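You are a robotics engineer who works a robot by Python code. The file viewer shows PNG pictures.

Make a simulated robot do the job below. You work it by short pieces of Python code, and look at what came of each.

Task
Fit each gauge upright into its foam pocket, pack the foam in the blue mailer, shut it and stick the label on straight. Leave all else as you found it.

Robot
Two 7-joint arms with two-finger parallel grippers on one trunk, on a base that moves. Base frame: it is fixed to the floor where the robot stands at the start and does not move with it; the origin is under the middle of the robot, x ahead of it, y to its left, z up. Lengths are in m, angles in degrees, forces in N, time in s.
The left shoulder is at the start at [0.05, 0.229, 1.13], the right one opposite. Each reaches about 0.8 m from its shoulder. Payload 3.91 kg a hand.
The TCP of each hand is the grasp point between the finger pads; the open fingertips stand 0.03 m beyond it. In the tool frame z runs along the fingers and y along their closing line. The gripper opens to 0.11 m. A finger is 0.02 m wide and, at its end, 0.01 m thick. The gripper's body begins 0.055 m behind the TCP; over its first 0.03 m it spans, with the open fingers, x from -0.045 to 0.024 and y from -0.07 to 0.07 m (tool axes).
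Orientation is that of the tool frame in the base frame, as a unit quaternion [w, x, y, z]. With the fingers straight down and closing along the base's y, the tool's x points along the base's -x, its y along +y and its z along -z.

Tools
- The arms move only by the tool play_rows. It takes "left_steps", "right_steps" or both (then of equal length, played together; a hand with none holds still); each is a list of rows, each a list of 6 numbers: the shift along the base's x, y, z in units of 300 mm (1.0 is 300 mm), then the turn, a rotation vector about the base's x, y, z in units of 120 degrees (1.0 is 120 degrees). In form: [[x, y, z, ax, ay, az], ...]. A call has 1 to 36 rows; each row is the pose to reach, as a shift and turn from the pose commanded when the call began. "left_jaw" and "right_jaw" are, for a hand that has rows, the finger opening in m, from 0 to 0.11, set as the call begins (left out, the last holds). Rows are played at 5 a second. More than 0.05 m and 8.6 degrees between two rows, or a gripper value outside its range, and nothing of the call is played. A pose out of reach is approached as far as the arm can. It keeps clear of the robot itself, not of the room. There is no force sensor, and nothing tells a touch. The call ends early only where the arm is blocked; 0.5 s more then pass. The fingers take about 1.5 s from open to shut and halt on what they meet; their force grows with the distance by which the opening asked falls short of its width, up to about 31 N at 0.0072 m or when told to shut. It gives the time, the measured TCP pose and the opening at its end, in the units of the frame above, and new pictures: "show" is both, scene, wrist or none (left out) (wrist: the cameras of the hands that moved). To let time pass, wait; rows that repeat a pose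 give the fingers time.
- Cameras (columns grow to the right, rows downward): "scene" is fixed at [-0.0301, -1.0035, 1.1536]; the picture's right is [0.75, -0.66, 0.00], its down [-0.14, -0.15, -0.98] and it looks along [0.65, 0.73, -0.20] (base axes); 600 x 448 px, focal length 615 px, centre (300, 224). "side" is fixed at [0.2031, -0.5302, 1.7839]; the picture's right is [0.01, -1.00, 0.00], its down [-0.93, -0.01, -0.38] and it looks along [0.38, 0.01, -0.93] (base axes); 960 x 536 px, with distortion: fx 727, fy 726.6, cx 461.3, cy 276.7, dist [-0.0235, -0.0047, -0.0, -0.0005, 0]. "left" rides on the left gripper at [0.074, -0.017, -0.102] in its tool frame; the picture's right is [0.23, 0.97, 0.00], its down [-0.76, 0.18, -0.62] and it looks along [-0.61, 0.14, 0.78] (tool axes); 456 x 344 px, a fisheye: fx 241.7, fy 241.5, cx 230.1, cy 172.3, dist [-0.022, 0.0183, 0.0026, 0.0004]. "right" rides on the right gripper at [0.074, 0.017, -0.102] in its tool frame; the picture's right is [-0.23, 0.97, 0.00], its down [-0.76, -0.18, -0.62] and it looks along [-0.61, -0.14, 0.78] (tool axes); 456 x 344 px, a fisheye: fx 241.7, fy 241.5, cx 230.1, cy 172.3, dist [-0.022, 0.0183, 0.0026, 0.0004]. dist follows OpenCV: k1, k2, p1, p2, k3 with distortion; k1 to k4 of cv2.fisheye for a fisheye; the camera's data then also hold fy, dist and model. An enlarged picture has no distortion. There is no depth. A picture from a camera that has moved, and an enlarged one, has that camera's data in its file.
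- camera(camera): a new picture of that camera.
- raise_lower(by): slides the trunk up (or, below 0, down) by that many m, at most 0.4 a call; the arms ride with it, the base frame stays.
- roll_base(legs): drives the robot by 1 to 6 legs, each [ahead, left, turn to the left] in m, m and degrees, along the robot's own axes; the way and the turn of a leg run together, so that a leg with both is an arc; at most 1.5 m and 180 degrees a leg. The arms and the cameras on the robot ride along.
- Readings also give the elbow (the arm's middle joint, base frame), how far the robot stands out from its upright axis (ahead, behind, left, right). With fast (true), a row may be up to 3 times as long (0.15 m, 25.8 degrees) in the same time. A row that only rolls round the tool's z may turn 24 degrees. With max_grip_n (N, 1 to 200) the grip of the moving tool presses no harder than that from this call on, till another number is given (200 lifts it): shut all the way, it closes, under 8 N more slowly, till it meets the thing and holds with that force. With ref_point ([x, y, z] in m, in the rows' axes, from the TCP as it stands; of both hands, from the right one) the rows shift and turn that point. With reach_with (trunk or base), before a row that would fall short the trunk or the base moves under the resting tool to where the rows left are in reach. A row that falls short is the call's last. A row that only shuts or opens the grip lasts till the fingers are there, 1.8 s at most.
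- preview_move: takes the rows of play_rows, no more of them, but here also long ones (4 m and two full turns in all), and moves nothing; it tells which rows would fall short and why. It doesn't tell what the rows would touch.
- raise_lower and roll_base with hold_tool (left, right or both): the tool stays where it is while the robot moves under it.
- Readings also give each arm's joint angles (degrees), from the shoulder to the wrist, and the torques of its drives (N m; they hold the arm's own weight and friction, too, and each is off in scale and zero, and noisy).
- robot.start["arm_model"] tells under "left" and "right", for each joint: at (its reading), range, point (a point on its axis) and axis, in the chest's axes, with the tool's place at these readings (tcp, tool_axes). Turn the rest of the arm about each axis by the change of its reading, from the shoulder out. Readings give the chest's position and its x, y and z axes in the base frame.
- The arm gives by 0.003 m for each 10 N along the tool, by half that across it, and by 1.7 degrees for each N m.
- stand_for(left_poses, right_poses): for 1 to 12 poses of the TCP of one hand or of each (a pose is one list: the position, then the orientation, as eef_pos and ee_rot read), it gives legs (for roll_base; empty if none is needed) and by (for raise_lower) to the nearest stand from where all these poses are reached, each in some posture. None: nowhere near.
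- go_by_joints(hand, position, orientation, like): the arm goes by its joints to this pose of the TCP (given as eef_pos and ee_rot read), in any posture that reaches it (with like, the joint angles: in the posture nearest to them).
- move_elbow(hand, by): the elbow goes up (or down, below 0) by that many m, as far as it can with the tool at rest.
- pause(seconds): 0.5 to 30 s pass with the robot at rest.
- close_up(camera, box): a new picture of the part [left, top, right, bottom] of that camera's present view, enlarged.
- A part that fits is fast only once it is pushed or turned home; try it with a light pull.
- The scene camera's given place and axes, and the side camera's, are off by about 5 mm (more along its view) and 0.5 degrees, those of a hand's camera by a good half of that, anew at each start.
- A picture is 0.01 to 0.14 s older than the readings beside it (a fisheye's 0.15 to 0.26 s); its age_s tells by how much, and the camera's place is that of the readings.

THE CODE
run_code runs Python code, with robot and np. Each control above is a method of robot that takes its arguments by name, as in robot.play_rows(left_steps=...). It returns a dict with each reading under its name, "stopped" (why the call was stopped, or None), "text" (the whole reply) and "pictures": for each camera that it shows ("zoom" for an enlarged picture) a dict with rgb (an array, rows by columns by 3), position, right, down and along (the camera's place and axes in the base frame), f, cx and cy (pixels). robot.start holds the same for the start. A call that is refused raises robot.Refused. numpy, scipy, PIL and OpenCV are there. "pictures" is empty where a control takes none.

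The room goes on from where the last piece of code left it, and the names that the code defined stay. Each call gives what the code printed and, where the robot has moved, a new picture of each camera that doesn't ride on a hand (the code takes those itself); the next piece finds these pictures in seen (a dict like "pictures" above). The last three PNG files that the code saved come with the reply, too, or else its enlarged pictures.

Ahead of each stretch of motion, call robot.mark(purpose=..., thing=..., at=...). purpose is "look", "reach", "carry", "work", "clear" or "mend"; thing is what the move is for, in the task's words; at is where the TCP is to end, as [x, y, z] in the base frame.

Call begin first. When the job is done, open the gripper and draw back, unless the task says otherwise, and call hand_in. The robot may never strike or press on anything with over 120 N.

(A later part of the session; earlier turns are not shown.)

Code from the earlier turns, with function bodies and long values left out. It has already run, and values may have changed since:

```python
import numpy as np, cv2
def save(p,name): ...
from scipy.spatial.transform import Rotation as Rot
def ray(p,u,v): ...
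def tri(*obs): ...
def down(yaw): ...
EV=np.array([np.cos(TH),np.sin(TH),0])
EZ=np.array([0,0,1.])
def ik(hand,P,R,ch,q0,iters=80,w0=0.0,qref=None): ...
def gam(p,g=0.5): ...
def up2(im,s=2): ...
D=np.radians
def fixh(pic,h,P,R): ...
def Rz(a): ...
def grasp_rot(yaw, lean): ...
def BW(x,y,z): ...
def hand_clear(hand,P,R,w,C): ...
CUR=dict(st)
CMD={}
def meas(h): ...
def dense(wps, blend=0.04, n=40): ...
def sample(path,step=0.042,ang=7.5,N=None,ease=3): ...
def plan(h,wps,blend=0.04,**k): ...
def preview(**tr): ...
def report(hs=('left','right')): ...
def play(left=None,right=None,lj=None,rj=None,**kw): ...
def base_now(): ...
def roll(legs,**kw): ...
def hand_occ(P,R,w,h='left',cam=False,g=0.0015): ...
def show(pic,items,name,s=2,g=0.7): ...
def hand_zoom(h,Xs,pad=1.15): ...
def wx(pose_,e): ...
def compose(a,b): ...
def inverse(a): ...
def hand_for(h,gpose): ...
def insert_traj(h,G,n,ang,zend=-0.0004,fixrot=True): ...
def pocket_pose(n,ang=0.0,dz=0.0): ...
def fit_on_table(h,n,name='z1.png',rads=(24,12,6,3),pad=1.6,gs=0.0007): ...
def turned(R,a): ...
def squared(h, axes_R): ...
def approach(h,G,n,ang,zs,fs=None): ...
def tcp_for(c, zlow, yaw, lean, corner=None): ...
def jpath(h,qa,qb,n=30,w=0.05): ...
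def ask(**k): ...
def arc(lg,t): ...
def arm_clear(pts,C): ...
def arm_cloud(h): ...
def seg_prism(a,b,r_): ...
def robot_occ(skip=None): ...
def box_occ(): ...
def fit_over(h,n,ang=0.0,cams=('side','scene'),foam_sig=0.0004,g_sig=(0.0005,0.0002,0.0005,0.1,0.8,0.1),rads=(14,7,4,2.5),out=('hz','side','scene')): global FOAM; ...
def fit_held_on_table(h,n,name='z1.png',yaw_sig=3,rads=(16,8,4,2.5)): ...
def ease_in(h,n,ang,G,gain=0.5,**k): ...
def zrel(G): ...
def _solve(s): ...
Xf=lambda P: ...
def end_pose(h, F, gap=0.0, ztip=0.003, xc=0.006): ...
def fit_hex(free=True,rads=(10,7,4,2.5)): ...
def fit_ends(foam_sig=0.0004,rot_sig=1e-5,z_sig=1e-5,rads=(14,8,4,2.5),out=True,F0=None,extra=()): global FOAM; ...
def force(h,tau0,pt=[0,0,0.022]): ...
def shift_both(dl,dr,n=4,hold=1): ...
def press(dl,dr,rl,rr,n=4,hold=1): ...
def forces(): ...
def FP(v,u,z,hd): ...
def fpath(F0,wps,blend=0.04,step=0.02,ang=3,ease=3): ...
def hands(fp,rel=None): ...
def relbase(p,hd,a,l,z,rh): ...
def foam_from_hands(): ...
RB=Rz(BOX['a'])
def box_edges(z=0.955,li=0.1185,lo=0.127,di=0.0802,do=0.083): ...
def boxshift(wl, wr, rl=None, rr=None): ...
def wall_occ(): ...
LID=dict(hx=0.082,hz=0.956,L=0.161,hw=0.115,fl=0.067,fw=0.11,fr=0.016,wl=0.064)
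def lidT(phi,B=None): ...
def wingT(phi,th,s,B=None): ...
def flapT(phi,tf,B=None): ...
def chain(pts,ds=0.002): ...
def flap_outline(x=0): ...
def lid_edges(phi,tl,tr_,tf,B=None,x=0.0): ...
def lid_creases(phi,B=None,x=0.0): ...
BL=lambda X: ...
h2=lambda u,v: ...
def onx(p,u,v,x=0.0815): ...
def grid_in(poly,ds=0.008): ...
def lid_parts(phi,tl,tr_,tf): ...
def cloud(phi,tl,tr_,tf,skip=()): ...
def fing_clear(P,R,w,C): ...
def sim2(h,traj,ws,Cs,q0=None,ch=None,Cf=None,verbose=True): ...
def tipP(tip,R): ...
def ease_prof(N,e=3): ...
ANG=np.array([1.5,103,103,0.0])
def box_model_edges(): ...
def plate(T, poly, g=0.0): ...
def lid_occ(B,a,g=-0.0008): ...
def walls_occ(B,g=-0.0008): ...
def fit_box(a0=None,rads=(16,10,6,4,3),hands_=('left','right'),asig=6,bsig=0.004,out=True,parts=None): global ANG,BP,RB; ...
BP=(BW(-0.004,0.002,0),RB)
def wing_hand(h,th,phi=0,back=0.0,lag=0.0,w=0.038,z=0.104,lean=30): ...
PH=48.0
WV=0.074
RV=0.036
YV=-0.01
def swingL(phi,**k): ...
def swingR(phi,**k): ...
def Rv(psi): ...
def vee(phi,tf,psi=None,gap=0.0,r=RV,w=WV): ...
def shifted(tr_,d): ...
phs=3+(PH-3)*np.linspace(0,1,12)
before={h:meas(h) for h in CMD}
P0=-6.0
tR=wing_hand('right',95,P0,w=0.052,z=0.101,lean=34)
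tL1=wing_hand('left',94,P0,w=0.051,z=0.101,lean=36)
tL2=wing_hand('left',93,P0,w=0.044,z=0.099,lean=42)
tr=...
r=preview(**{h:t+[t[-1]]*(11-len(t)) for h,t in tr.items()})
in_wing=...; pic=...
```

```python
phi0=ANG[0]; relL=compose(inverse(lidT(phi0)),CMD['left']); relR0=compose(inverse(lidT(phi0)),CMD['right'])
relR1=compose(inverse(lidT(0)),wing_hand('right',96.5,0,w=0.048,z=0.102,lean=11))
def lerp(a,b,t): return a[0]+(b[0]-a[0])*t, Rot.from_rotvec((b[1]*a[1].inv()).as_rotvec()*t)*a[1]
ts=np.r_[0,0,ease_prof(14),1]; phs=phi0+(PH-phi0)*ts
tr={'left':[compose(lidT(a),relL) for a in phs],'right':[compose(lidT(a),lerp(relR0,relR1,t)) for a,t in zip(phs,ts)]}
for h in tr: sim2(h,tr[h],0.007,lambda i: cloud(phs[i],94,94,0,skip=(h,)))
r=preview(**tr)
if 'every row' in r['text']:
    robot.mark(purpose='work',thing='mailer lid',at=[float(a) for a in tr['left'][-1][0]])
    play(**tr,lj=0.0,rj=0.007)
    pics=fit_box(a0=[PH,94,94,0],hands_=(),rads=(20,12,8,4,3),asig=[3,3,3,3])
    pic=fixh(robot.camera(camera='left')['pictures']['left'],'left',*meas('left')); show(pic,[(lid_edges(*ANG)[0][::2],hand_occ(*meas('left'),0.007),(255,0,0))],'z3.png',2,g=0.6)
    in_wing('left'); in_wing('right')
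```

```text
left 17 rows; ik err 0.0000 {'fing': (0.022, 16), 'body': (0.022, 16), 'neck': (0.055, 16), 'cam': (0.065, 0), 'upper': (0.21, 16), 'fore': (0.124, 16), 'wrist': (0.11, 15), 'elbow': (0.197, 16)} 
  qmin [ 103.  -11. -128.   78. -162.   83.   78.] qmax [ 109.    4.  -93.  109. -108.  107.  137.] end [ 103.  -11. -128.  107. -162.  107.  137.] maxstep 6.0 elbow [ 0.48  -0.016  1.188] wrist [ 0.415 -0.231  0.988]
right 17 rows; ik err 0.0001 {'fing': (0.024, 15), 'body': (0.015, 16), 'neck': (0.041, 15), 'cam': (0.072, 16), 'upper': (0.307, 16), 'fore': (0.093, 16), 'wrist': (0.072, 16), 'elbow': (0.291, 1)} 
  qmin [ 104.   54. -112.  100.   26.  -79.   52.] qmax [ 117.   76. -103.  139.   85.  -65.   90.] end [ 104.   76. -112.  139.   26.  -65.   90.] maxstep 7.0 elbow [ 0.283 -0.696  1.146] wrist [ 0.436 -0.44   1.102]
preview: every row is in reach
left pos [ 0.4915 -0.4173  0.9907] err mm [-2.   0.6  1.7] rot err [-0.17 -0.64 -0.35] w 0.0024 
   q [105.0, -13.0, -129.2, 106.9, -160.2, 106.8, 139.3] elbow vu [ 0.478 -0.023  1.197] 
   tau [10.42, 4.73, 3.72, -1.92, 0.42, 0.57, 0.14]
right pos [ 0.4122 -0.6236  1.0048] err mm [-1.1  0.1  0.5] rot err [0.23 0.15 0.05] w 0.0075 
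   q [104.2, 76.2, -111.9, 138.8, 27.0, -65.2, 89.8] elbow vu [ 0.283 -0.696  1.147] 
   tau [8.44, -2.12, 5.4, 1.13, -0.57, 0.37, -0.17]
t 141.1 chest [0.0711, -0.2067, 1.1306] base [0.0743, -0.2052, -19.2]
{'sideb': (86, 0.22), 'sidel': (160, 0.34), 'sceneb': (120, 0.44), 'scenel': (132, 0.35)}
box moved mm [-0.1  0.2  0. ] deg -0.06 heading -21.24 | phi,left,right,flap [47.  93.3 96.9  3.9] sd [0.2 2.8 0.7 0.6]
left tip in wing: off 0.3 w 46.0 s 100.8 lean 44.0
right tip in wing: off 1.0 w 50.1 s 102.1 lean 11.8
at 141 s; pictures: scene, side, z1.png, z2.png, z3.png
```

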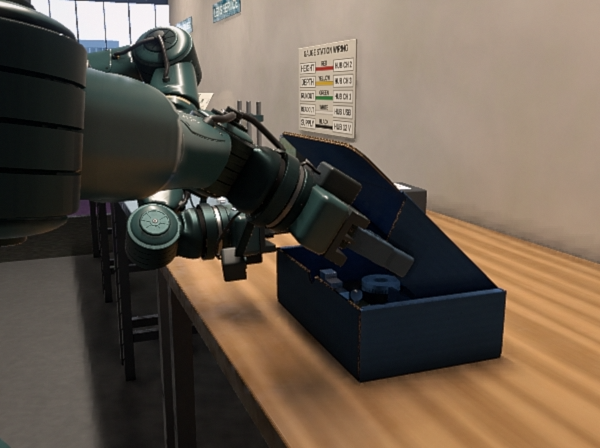

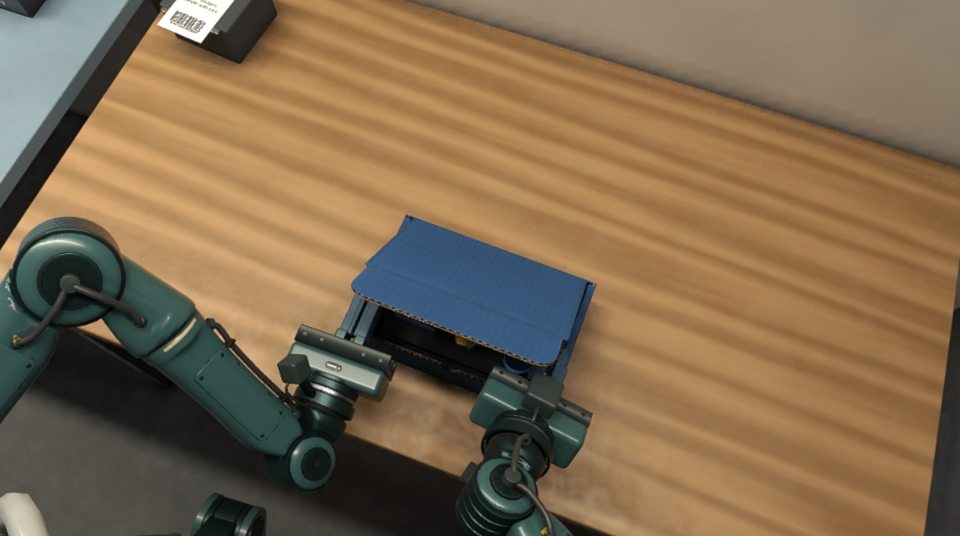

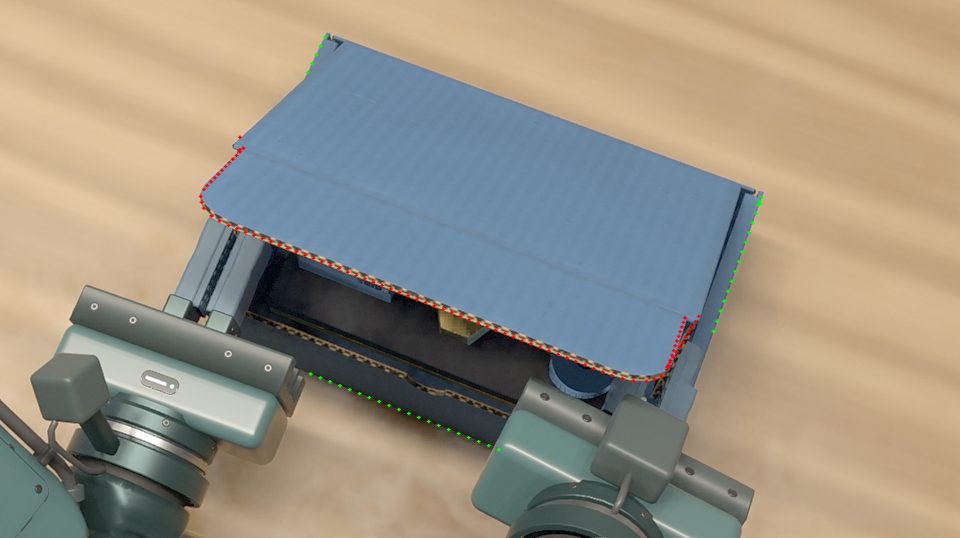

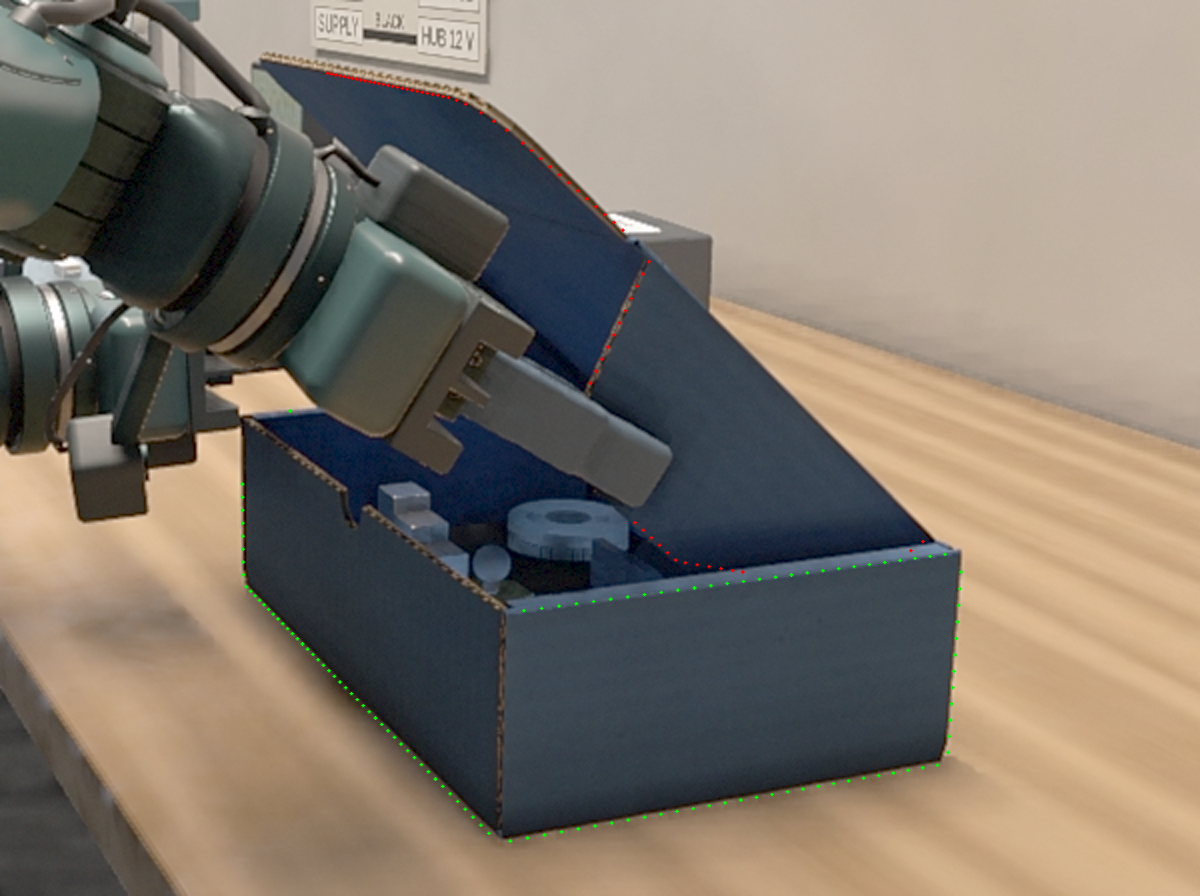

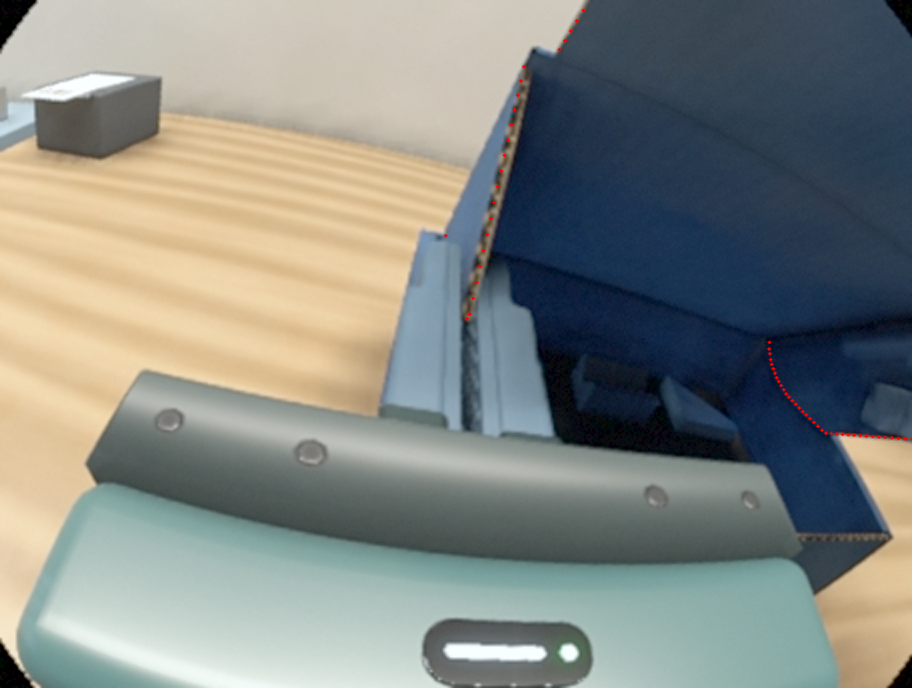

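```python
PHn=47.6; C1=cloud(PHn,94,90,1.5); CL=arm_cloud('left')
tip0=CMD['right'][0]+CMD['right'][1].apply([0,0,0.03]); print(BL(tip0))
gr=lambda yaw,lean: RB*grasp_rot(yaw,lean)
t0=BL(tip0)
wps=[tipP(BW(t0[0]-0.044,t0[1]-0.018,t0[2]+0.003),gr(10,52)),tipP(BW(-0.095,-0.185,1.045),gr(42,36)),tipP(BW(-0.06,-0.15,1.145),gr(74,12)),vee(PHn,0,gap=0.028),vee(PHn,0,gap=0.004)]
T=[CMD['right']]+plan('right',wps,blend=[0.02,0.04,0.04,0.02],step=0.036,ang=7.8)
ws=np.minimum(WV,0.0075+0.0135*np.maximum(0,np.arange(len(T))-0.5))
q1=sim2('right',T,ws,np.vstack([C1,CL]))
print([round(fing_clear(*p_,w_,C1)*1000) for p_,w_ in zip(T,ws)])
print([round(hand_clear('right',*p_,w_,C1)['body']*1000) for p_,w_ in zip(T,ws)])
tfs=np.linspace(0,106,12); T2=[vee(PHn,t) for t in tfs]
q2=sim2('right',T2,WV,lambda i: np.vstack([cloud(PHn,94,90,tfs[i]),CL]),q0=q1,Cf=lambda i: cloud(PHn,94,90,tfs[i],skip=('flap',)))
print([round(fing_clear(*p_,WV,cloud(PHn,94,90,t,skip=('flap',)))*1000,1) for p_,t in zip(T2,tfs)])
print(np.array([BL(p_[0]) for p_ in T2]).round(3))
ph2=np.linspace(PHn,71,6); sim2('right',[vee(a,106) for a in ph2],WV,lambda i: cloud(ph2[i],90,90,106),q0=q2,Cf=lambda i: lid_parts(0,0,0,0)['rim'])
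preview(right=T[:36])
```

```text
[-0.0265 -0.1098  0.9888]
right 20 rows; ik err 0.0001 {'fing': (0.0, 0), 'body': (0.015, 0), 'neck': (0.041, 0), 'cam': (0.071, 0), 'upper': (0.158, 18), 'fore': (0.092, 0), 'wrist': (0.071, 0), 'elbow': (0.122, 18)} 
  qmin [ 104.   27. -112.   66.   26. -111.  -47.] qmax [124.  97. -95. 141. 118. -53.  90.] end [ 114.   29.  -99.   69.  118. -109.  -45.] maxstep 19.0 elbow [ 0.447 -0.53   1.243] wrist [ 0.682 -0.352  1.301]
[0, 4, 10, 12, 23, 36, 51, 67, 68, 57, 46, 40, 42, 44, 33, 24, 24, 28, 19, 7]
[15, 19, 27, 36, 39, 45, 57, 72, 84, 88, 94, 104, 117, 125, 118, 108, 104, 104, 94, 82]
right 12 rows; ik err 0.0001 {'fing': (0.002, 9), 'body': (0.05, 11), 'neck': (0.079, 11), 'cam': (0.076, 11), 'upper': (0.162, 0), 'fore': (0.125, 0), 'wrist': (0.136, 11), 'elbow': (0.127, 0)} 
  qmin [ 109.   30. -101.   71.  115. -109.  -45.] qmax [ 114.   33.  -99.   79.  118. -102.  -42.] end [ 109.   31. -101.   75.  115. -102.  -44.] maxstep 2.0 elbow [ 0.451 -0.541  1.216] wrist [ 0.684 -0.352  1.238]
[np.float64(36.6), np.float64(36.0), np.float64(28.3), np.float64(21.1), np.float64(16.0), np.float64(11.2), np.float64(7.7), np.float64(5.2), np.float64(2.3), np.float64(1.7), np.float64(2.6), np.float64(3.2)]
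[[-0.015 -0.01   1.113]
 [-0.021 -0.01   1.108]
 [-0.025 -0.01   1.101]
 [-0.028 -0.01   1.094]
 [-0.029 -0.01   1.088]
 [-0.029 -0.01   1.082]
 [-0.028 -0.01   1.076]
 [-0.026 -0.01   1.07 ]
 [-0.024 -0.01   1.065]
 [-0.02  -0.01   1.06 ]
 [-0.015 -0.01   1.056]
 [-0.01  -0.01   1.052]]
right 6 rows; ik err 0.0001 {'fing': (0.015, 5), 'body': (0.05, 0), 'neck': (0.079, 5), 'cam': (0.076, 5), 'upper': (0.196, 0), 'fore': (0.13, 0), 'wrist': (0.136, 5), 'elbow': (0.162, 0)} 
  qmin [ 109.   31. -104.   75.   94. -102.  -44.] qmax [ 111.   44. -101.  107.  115.  -81.  -27.] end [ 111.   44. -104.  107.   94.  -81.  -27.] maxstep 7.0 elbow [ 0.412 -0.6    1.209] wrist [ 0.576 -0.349  1.195]
preview: every row is in reach
at 141 s; pictures: scene, side
```

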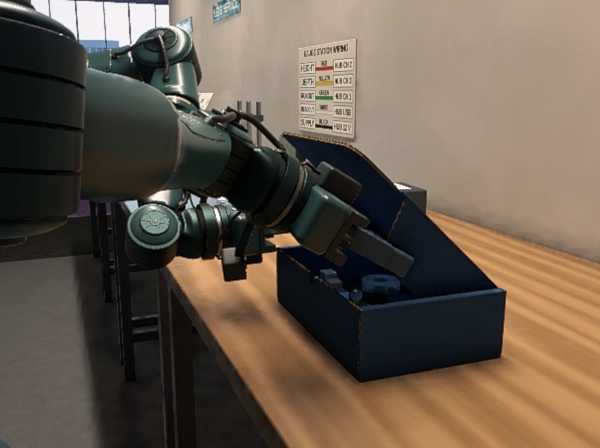

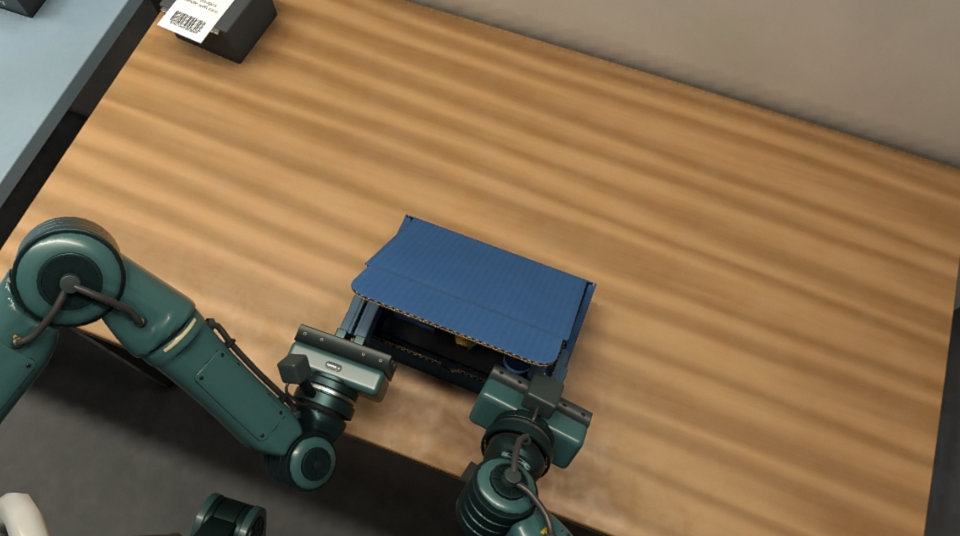

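```python
WV=0.071; TF=108
V=lambda phi,tf,**k: vee(phi,tf,w=WV,**k)
wps=[tipP(BW(t0[0]-0.044,t0[1]-0.018,t0[2]+0.003),gr(10,52)),tipP(BW(-0.095,-0.185,1.045),gr(42,36)),tipP(BW(-0.06,-0.15,1.145),gr(74,12)),V(PHn,0,gap=0.028),V(PHn,0,gap=0.006)]
T=[CMD['right']]+plan('right',wps,blend=[0.02,0.04,0.04,0.02],step=0.036,ang=7.8)
T+=[V(PHn,t) for t in np.array([4,14,25,37,49,61,73,84,94,102,106.5,TF,TF])]
print(len(T)); r=preview(right=T)
if 'every row' in r['text']:
    robot.mark(purpose='work',thing='mailer front flap',at=[float(a) for a in T[-1][0]])
    play(right=T,rj=WV)
    pics=fit_box(a0=[PHn+0.5,94,89,TF],hands_=(),rads=(20,12,8,4,3),asig=[3,2,3,6])
    pic=fixh(robot.camera(camera='right')['pictures']['right'],'right',*meas('right')); show(pic,[(lid_edges(*ANG)[0][::2],hand_occ(*meas('right'),WV),(255,0,0))],'z3.png',2,g=0.6)
    in_wing('left')
```

```text
33
preview: every row is in reach
right pos [ 0.4874 -0.5454  1.0544] err mm [-0.4  0.9  2.3] rot err [0.25 0.44 0.15] w 0.072 
   q [111.2, 30.8, -104.6, 74.6, 117.4, -100.8, -45.4] elbow vu [ 0.45  -0.54   1.224] 
   tau [13.91, -0.69, 4.33, -2.5, -0.89, 0.7, -0.24]
t 148.7 chest [0.0711, -0.207, 1.1299] base [0.0744, -0.2052, -19.2]
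{'sideb': (77, 0.68), 'sidel': (153, 0.27), 'sceneb': (120, 0.58), 'scenel': (160, 0.2)}
box moved mm [0.2 0.9 0. ] deg -0.43 heading -21.67 | phi,left,right,flap [48.6 90.9 85.5 97.4] sd [0.1 0.6 0.9 0.2]
left tip in wing: off -2.4 w 44.0 s 100.0 lean 41.7
at 149 s; pictures: scene, side, z1.png, z2.png, z3.png
```

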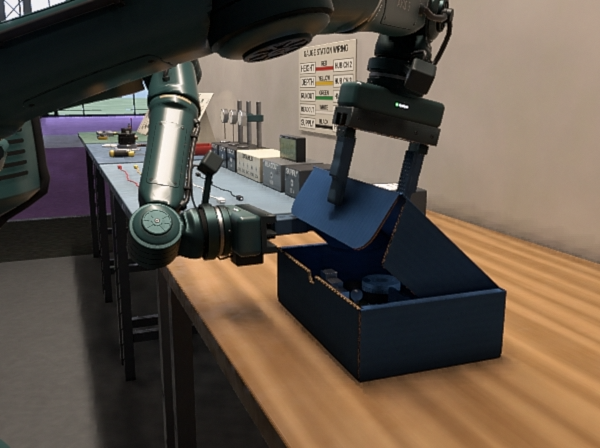

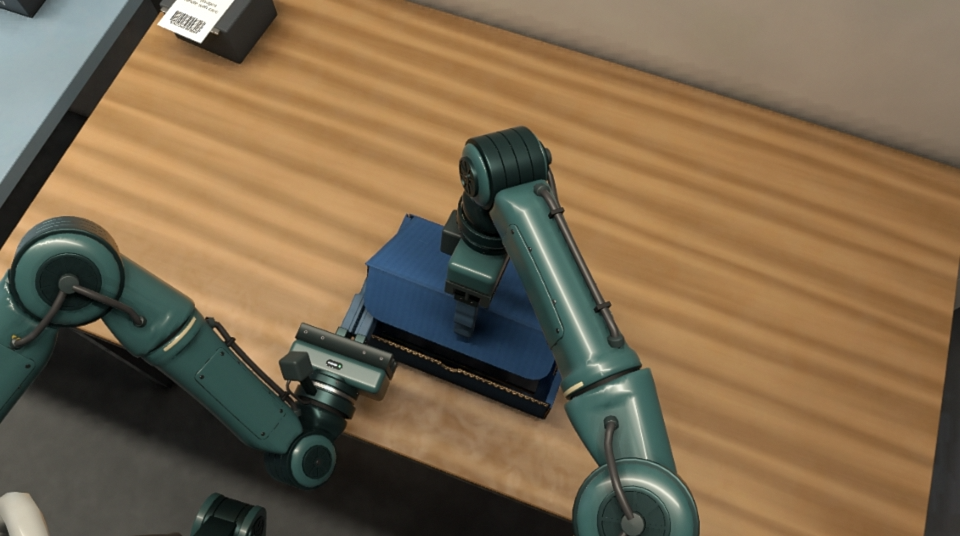

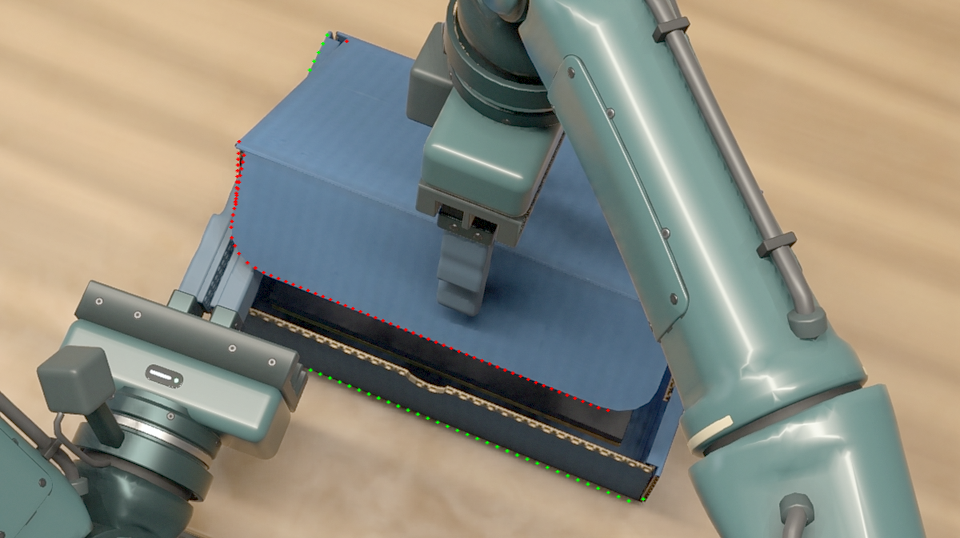

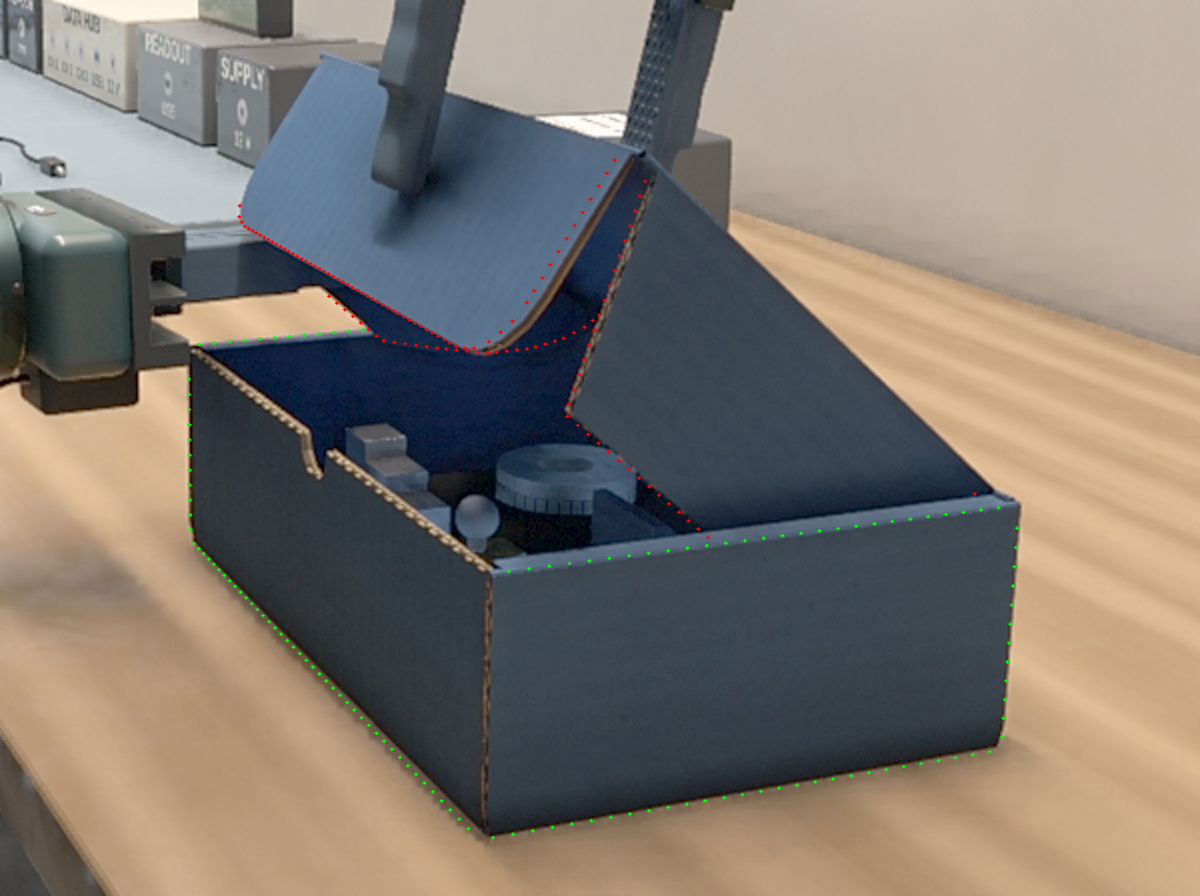

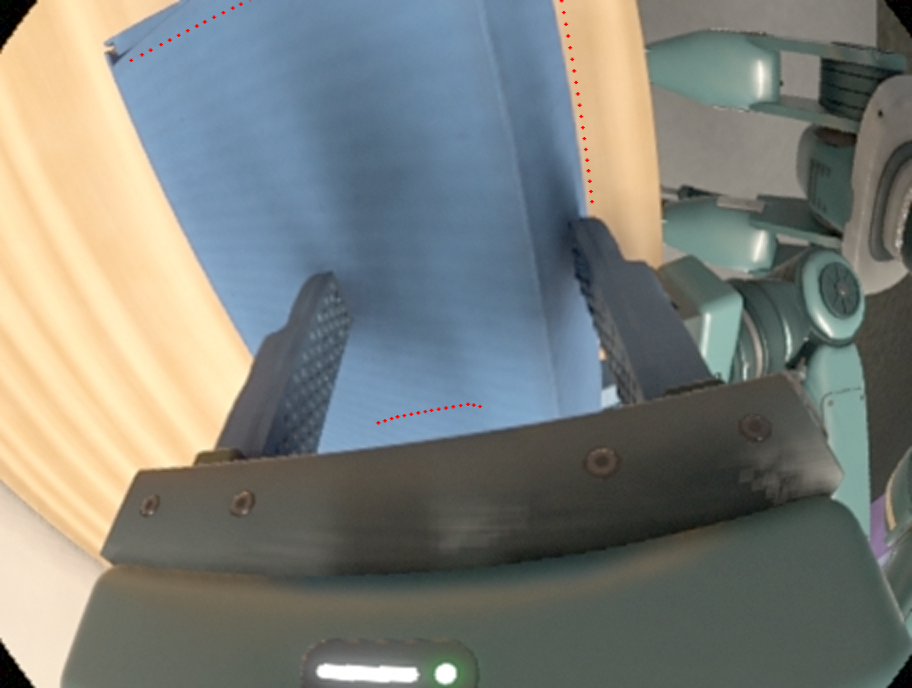

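```python
F_=flapT(ANG[0],ANG[3]); Xf_=F_[0]+F_[1].apply([[0,-0.12,-0.01],[0,-0.12,0.075],[0,0.0,0.075],[0,0.0,-0.01]])
pc=hand_zoom('scene',np.vstack([Xf_,BW(-0.083,-0.127,0.95)]),1.1); save(up2(gam(pc,0.6),2),'z1.png')
ps=hand_zoom('side',np.array([BW(-0.09,0.13,0.955),BW(-0.09,-0.13,0.955),BW(-0.03,0.12,1.07),BW(-0.03,-0.12,1.07)]),1.05); save(gam(ps,0.6),'z2.png')
pl=fixh(robot.camera(camera='left')['pictures']['left'],'left',*meas('left')); show(pl,[(lid_edges(*ANG)[0][::2],hand_occ(*meas('left'),0.003),(255,0,0)),(wx(BP,box_edges())[0][::2],hand_occ(*meas('left'),0.003),(0,255,0))],'z3.png',2,g=0.5)
```

```text
at 149 s; pictures: z1.png, z2.png, z3.png
```

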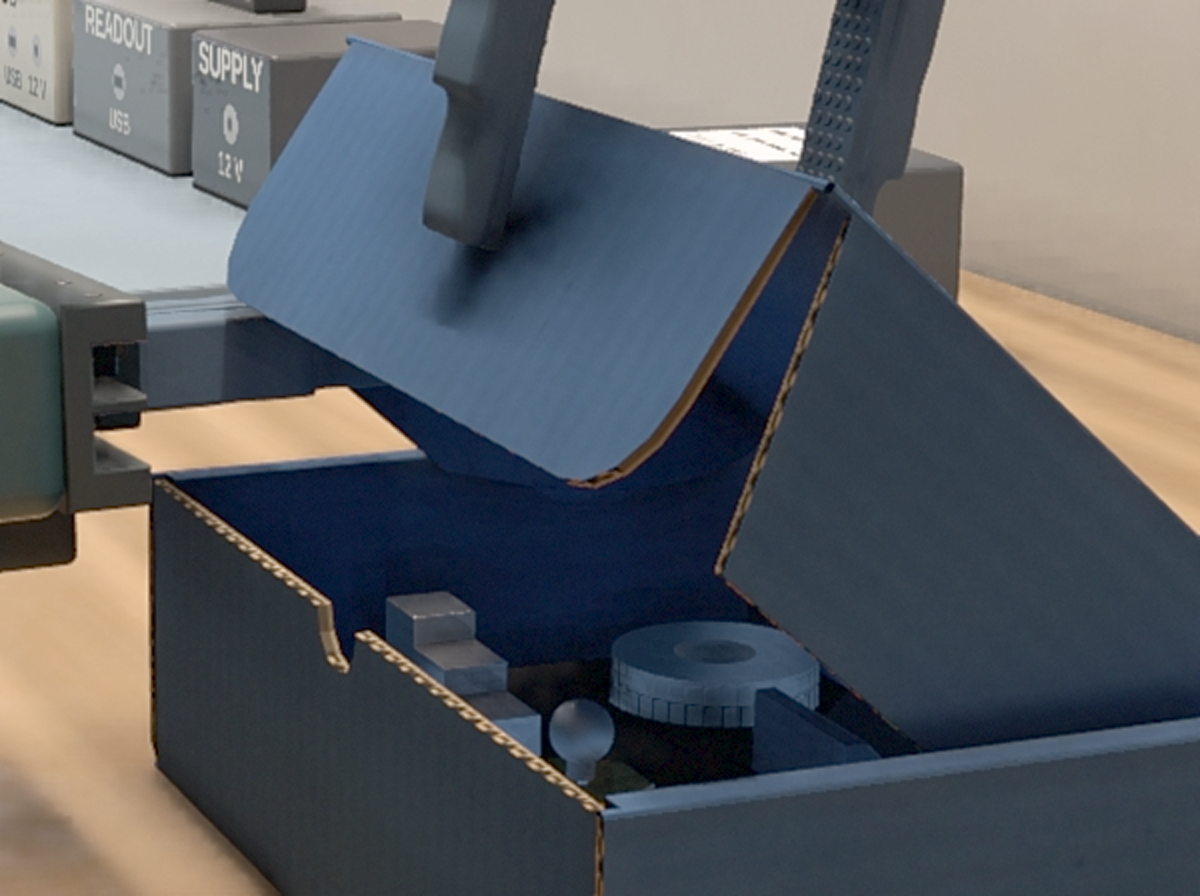

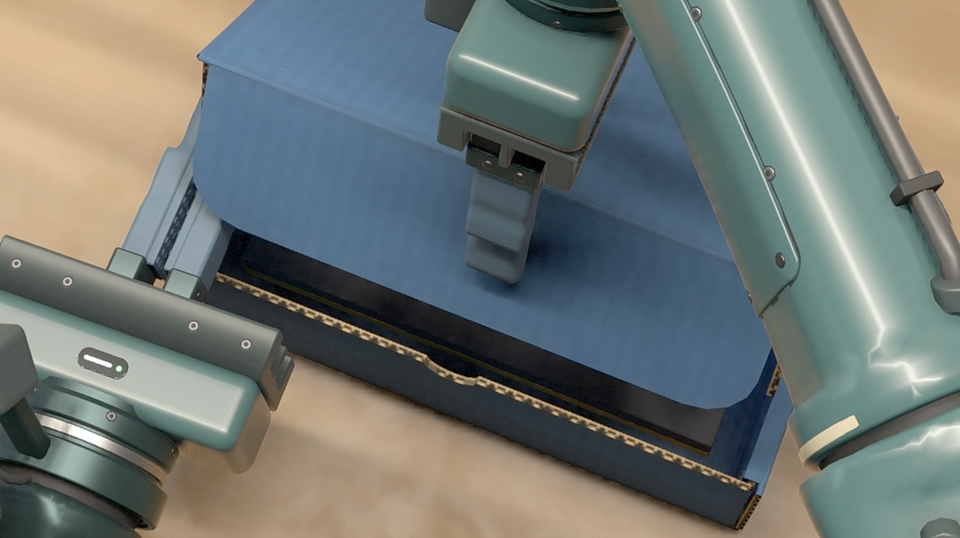

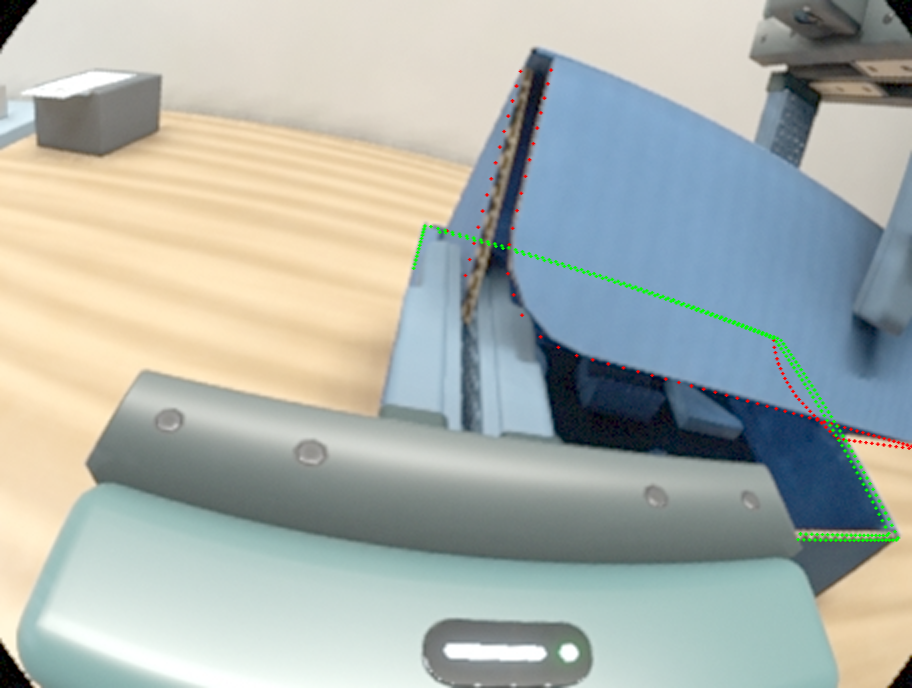

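```python
def line3(pa,a1,a2,pb,b1,b2,ys=(0.09,0,-0.09)):
    N_=[];d_=[]
    for p_,u1,u2 in ((pa,a1,a2),(pb,b1,b2)):
        o,d1=ray(p_,*u1); _,d2=ray(p_,*u2); n=np.cross(d1,d2); n/=np.linalg.norm(n); n=RB.inv().apply(n); N_.append(n); d_.append(n@BL(o))
    return np.array([np.linalg.solve(np.array(N_+[[0,1,0]]),np.array(d_+[y])) for y in ys])
print('tip',(line3(pc,h2(255,312),h2(560,480),ps,(250,234),(680,402))*1000).round(1))
print('crease',(line3(pc,h2(352,42),h2(826,183),ps,(200,58),(730,261))*1000).round(1))
print('wall',(line3(pc,h2(170,487),h2(588,803),ps,(222,278),(748,486))*1000).round(1))
print('lid corner L',(BL(tri((pc,*h2(348,40)),(ps,198,57))[0])*1000).round(1))
print('finger front-outer corners',[(BL(tri((pc,*h2(*a_)),(ps,*b_))[0])*1000).round(1) for a_,b_ in (((424,222),(467,266)),((478,246),(512,284)))])
P_,R_=meas('right'); fy=R_.apply([0,1,0]); fy*=np.sign(-fy@RB.apply([1,0,0])); tp=P_+R_.apply([0,0,0.03]); w_=CUR['right_width']
print('K',(BL(tp+fy*w_/2)*1000).round(1),'outer',(BL(tp+fy*(w_/2+0.01))*1000).round(1),'rear',(BL(tp-fy*w_/2)*1000).round(1))
F_=flapT(ANG[0],ANG[3]); print('model crease',(BL(F_[0])*1000).round(1),'tip',(BL(F_[0]+F_[1].apply([0,0,0.066]))*1000).round(1))
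```

```text
tip [[ -75.5   90.  1005.1]
 [ -74.4    0.  1005.2]
 [ -73.4  -90.  1005.2]]
crease [[ -36.9   90.  1060. ]
 [ -36.3    0.  1060.5]
 [ -35.7  -90.  1061.1]]
wall [[-82.8  90.  955.5]
 [-81.7   0.  955. ]
 [-80.6 -90.  954.6]]
lid corner L [ -36.8  113.8 1059.8]
finger front-outer corners [array([ -64.5,   -1.8, 1037. ]), array([ -62. ,  -19.3, 1034.4])]
K [ -53.4  -10.7 1033.2] outer [ -63.2  -10.8 1035.4] rear [  16.7   -9.9 1017.1]
model crease [ -37.5    0.  1060.5] tip [ -74.5    0.  1005.8]
at 149 s; pictures: none, as the robot has not moved
```

```python
LID.update(L=0.1555,fl=0.0655,fw=0.1095,fr=0.024)
BP=(BP[0],Rz(-21.0)); pics=fit_box(a0=[48.8,94,86,97],hands_=(),rads=(6,4,3),asig=[2,2,3,3],bsig=0.001)
print('wall',(line3(pc,h2(170,487),h2(588,803),ps,(222,278),(748,486))*1000).round(1))
t0=BL(CMD['left'][0]+CMD['left'][1].apply([0,0,0.03])); RL0=CMD['left'][1]; print(t0)
wl=[tipP(BW(t0[0]-0.004,t0[1]+0.012,t0[2]),RL0),tipP(BW(t0[0]-0.04,t0[1]+0.016,t0[2]),Rz(-3)*RL0),tipP(BW(t0[0]-0.05,t0[1]+0.085,t0[2]+0.012),Rz(-8)*RL0)]
TL=[CMD['left']]+plan('left',wl,blend=[0.006,0.015],step=0.02,ease=3)
Cn=cloud(ANG[0],94,86,97); Cm=cloud(ANG[0],86,86,104)
qL=sim2('left',TL,0.02,Cm); print([round(fing_clear(*p_,0.02,Cm)*1000,1) for p_ in TL])
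preview(left=TL)
```

```text
{'sideb': (77, 0.24), 'sidel': (139, 0.05), 'sceneb': (120, 0.54), 'scenel': (160, 0.18)}
box moved mm [0.5 0.1 0. ] deg -0.23 heading -21.23 | phi,left,right,flap [48.9 92.9 88.2 94.7] sd [0.1 1.  0.9 0.2]
wall [[-82.6  90.  955.4]
 [-82.2   0.  955. ]
 [-81.8 -90.  954.6]]
[-0.0228  0.112   0.9892]
left 9 rows; ik err 0.0001 {'fing': (0.0, 0), 'body': (0.022, 0), 'neck': (0.056, 0), 'cam': (0.087, 0), 'upper': (0.237, 0), 'fore': (0.125, 0), 'wrist': (0.111, 0), 'elbow': (0.227, 0)} 
  qmin [ 106.  -13. -142.  107. -162.  106.  140.] qmax [ 119.   -8. -129.  132. -159.  112.  159.] end [ 119.   -9. -142.  132. -162.  108.  159.] maxstep 5.0 elbow [ 0.459 -0.     1.264] wrist [ 0.369 -0.114  1.   ]
[np.float64(0.0), np.float64(0.0), np.float64(3.2), np.float64(0.8), np.float64(8.3), np.float64(23.4), np.float64(41.4), np.float64(53.7), np.float64(59.8)]
preview: every row is in reach
at 149 s; pictures: scene, side, z1.png, z2.png
```

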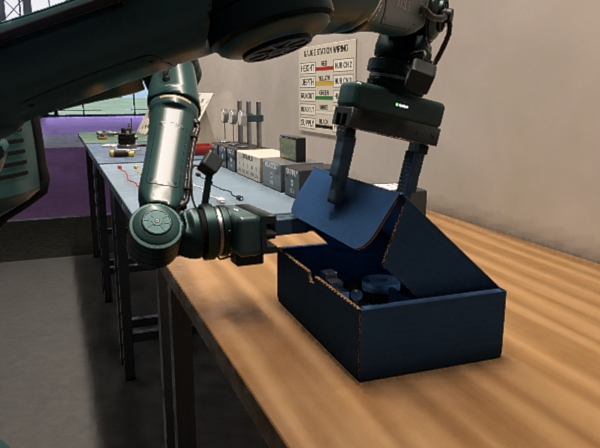

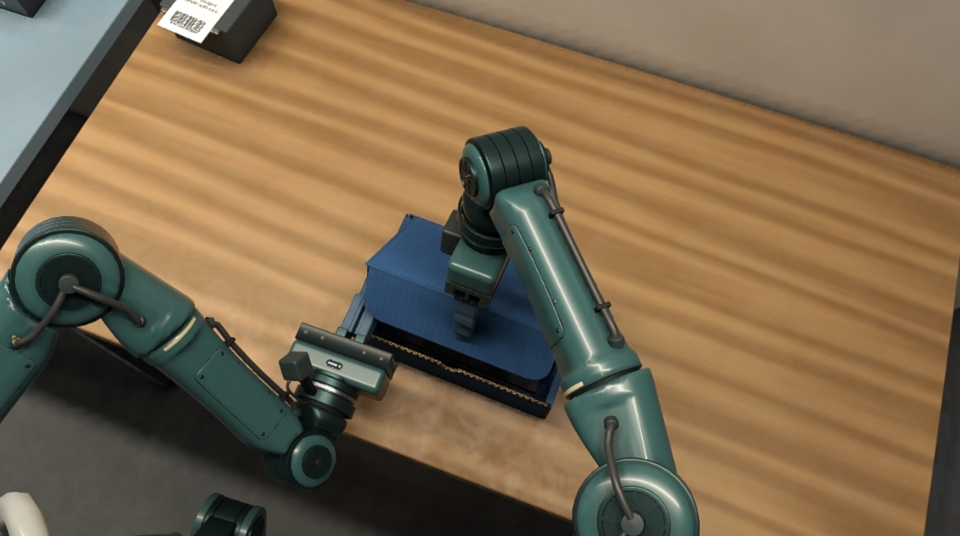

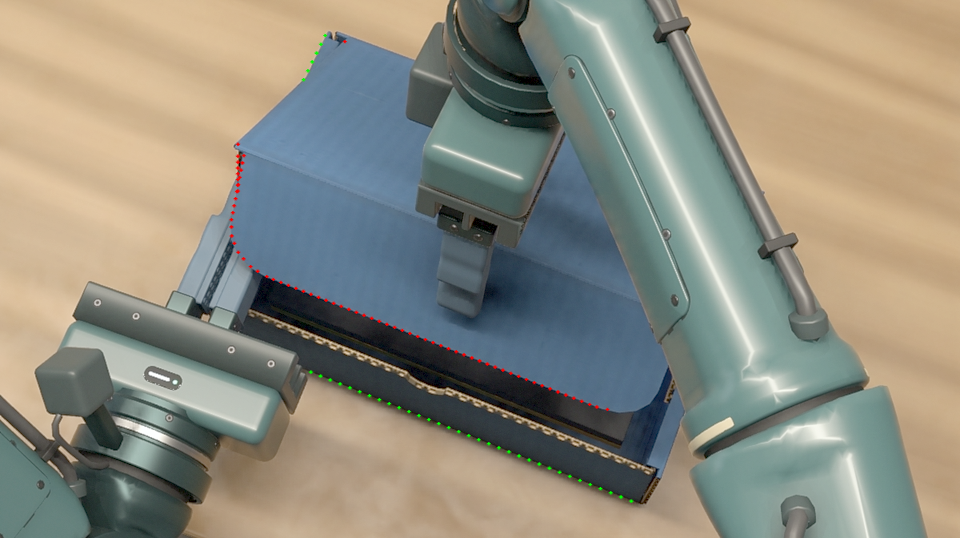

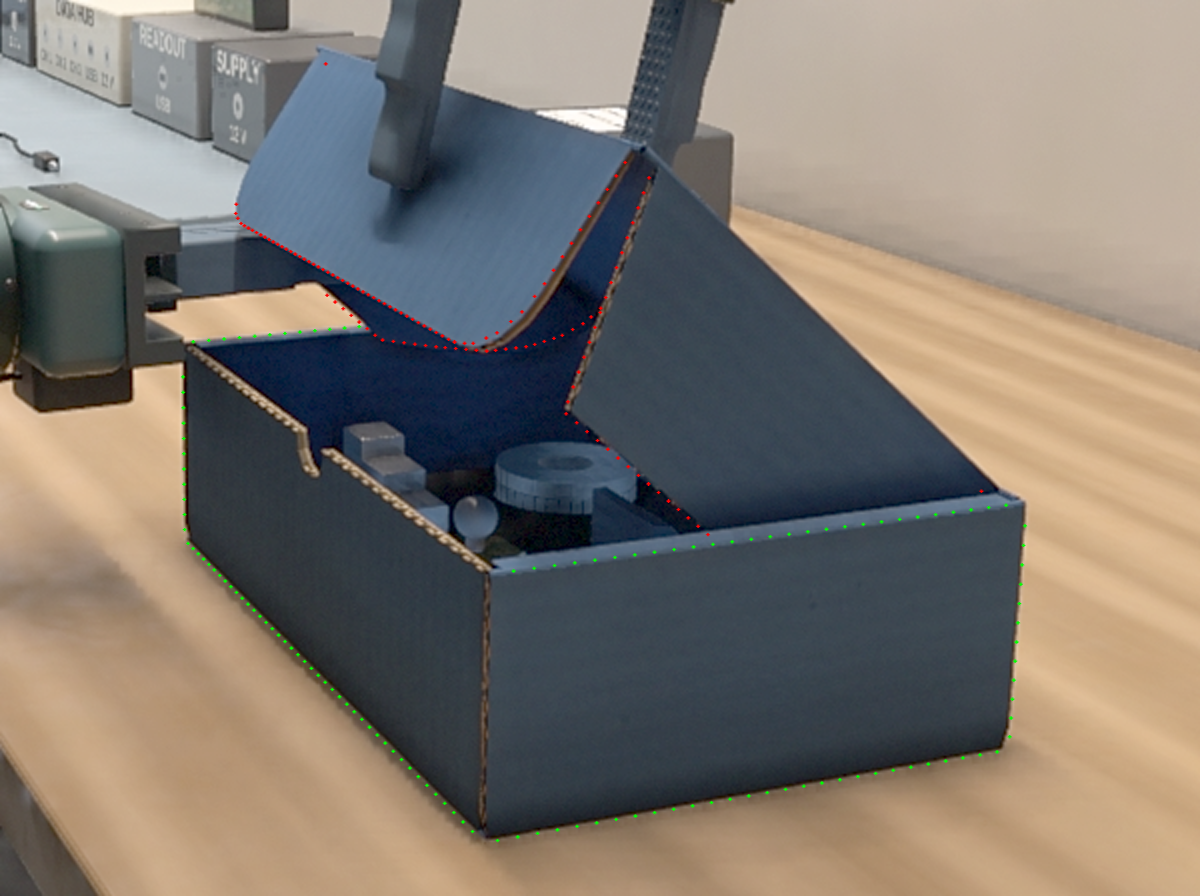

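```python
pitch=lambda a: Rot.from_rotvec(RB.apply([0,D(a),0]))
wl=[tipP(BW(t0[0]-0.004,t0[1]+0.010,t0[2]),RL0),tipP(BW(t0[0]-0.04,t0[1]+0.013,t0[2]),pitch(4)*RL0),tipP(BW(t0[0]-0.045,t0[1]+0.10,t0[2]+0.012),Rz(-6)*pitch(22)*RL0)]
TL=[CMD['left']]+plan('left',wl,blend=[0.006,0.015],step=0.02,ease=3)
qL=sim2('left',TL,0.02,Cm); print([round(float(fing_clear(*p_,0.02,Cm))*1000,1) for p_ in TL])
phi1=ANG[0]; F_=flapT(phi1,100); push=-F_[1].apply([1,0,0])*0.0034
relV=compose(inverse(lidT(phi1)),(CMD['right'][0]+push,CMD['right'][1])); PH2=61.5
TR=[CMD['right']]*4+[(CMD['right'][0]+push*0.6,CMD['right'][1])]+[compose(lidT(phi1+(PH2-phi1)*t),relV) for t in ease_prof(7)]; TR+=[TR[-1]]
TL+=[TL[-1]]*(len(TR)-len(TL))
r=preview(left=TL,right=TR)
if 'every row' in r['text']:
    robot.mark(purpose='work',thing='mailer lid',at=[float(a) for a in TR[-1][0]])
    play(left=TL,right=TR,lj=0.02,rj=0.0675); WV=0.0675
    pics=fit_box(a0=[PH2,88,88,103],hands_=(),rads=(20,12,8,4,3),asig=[3,2,2,5],bsig=0.003)
    F_=flapT(ANG[0],ANG[3]); print('tip',(BL(F_[0]+F_[1].apply([0,0,LID['fl']]))*1000).round(1))
    pic=fixh(robot.camera(camera='right')['pictures']['right'],'right',*meas('right')); show(pic,[(lid_edges(*ANG)[0][::2],hand_occ(*meas('right'),WV),(255,0,0))],'z3.png',2,g=0.6)
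```

```text
left 10 rows; ik err 0.0001 {'fing': (0.0, 0), 'body': (0.022, 0), 'neck': (0.056, 0), 'cam': (0.087, 0), 'upper': (0.237, 0), 'fore': (0.125, 0), 'wrist': (0.111, 0), 'elbow': (0.227, 0)} 
  qmin [ 106.  -13. -129.  107. -159.   89.  132.] qmax [ 118.   14. -124.  135. -151.  110.  140.] end [ 118.   14. -124.  135. -151.   89.  132.] maxstep 6.0 elbow [0.458 0.121 1.264] wrist [ 0.389 -0.108  1.082]
[0.0, 0.0, 0.8, 3.1, 5.4, 19.9, 37.6, 55.7, 67.8, 73.9]
preview: every row is in reach
left pos [ 0.4919 -0.3073  1.0126] err mm [ 1.1 -0.8  0.3] rot err [-0.02 -0.11 -0.2 ] w 0.0196 
   q [119.6, 13.1, -125.5, 135.2, -150.0, 88.0, 133.5] elbow vu [0.455 0.115 1.273] 
   tau [9.88, 2.23, 4.86, -1.78, -0.49, 0.58, -0.11]
right pos [ 0.4732 -0.5404  1.0301] err mm [-0.1  0.3  1.7] rot err [0.21 0.03 0.21] w 0.0688 
   q [113.4, 38.5, -106.6, 93.2, 108.1, -87.3, -36.4] elbow vu [ 0.427 -0.576  1.227] 
   tau [13.04, -1.46, 4.44, -2.18, -0.83, 0.61, -0.22]
t 152.3 chest [0.0713, -0.2064, 1.1306] base [0.0743, -0.2052, -19.2]
{'sideb': (120, 0.37), 'sidel': (57, 0.32), 'sceneb': (120, 0.68), 'scenel': (160, 0.19)}
box moved mm [-3.   5.7  0. ] deg 0.8 heading -20.43 | phi,left,right,flap [ 60.7  89.4  85.6 106.7] sd [0.1 0.5 0.8 0.4]
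tip [-68.9   0.  968.2]
at 152 s; pictures: scene, side, z1.png, z2.png, z3.png
```

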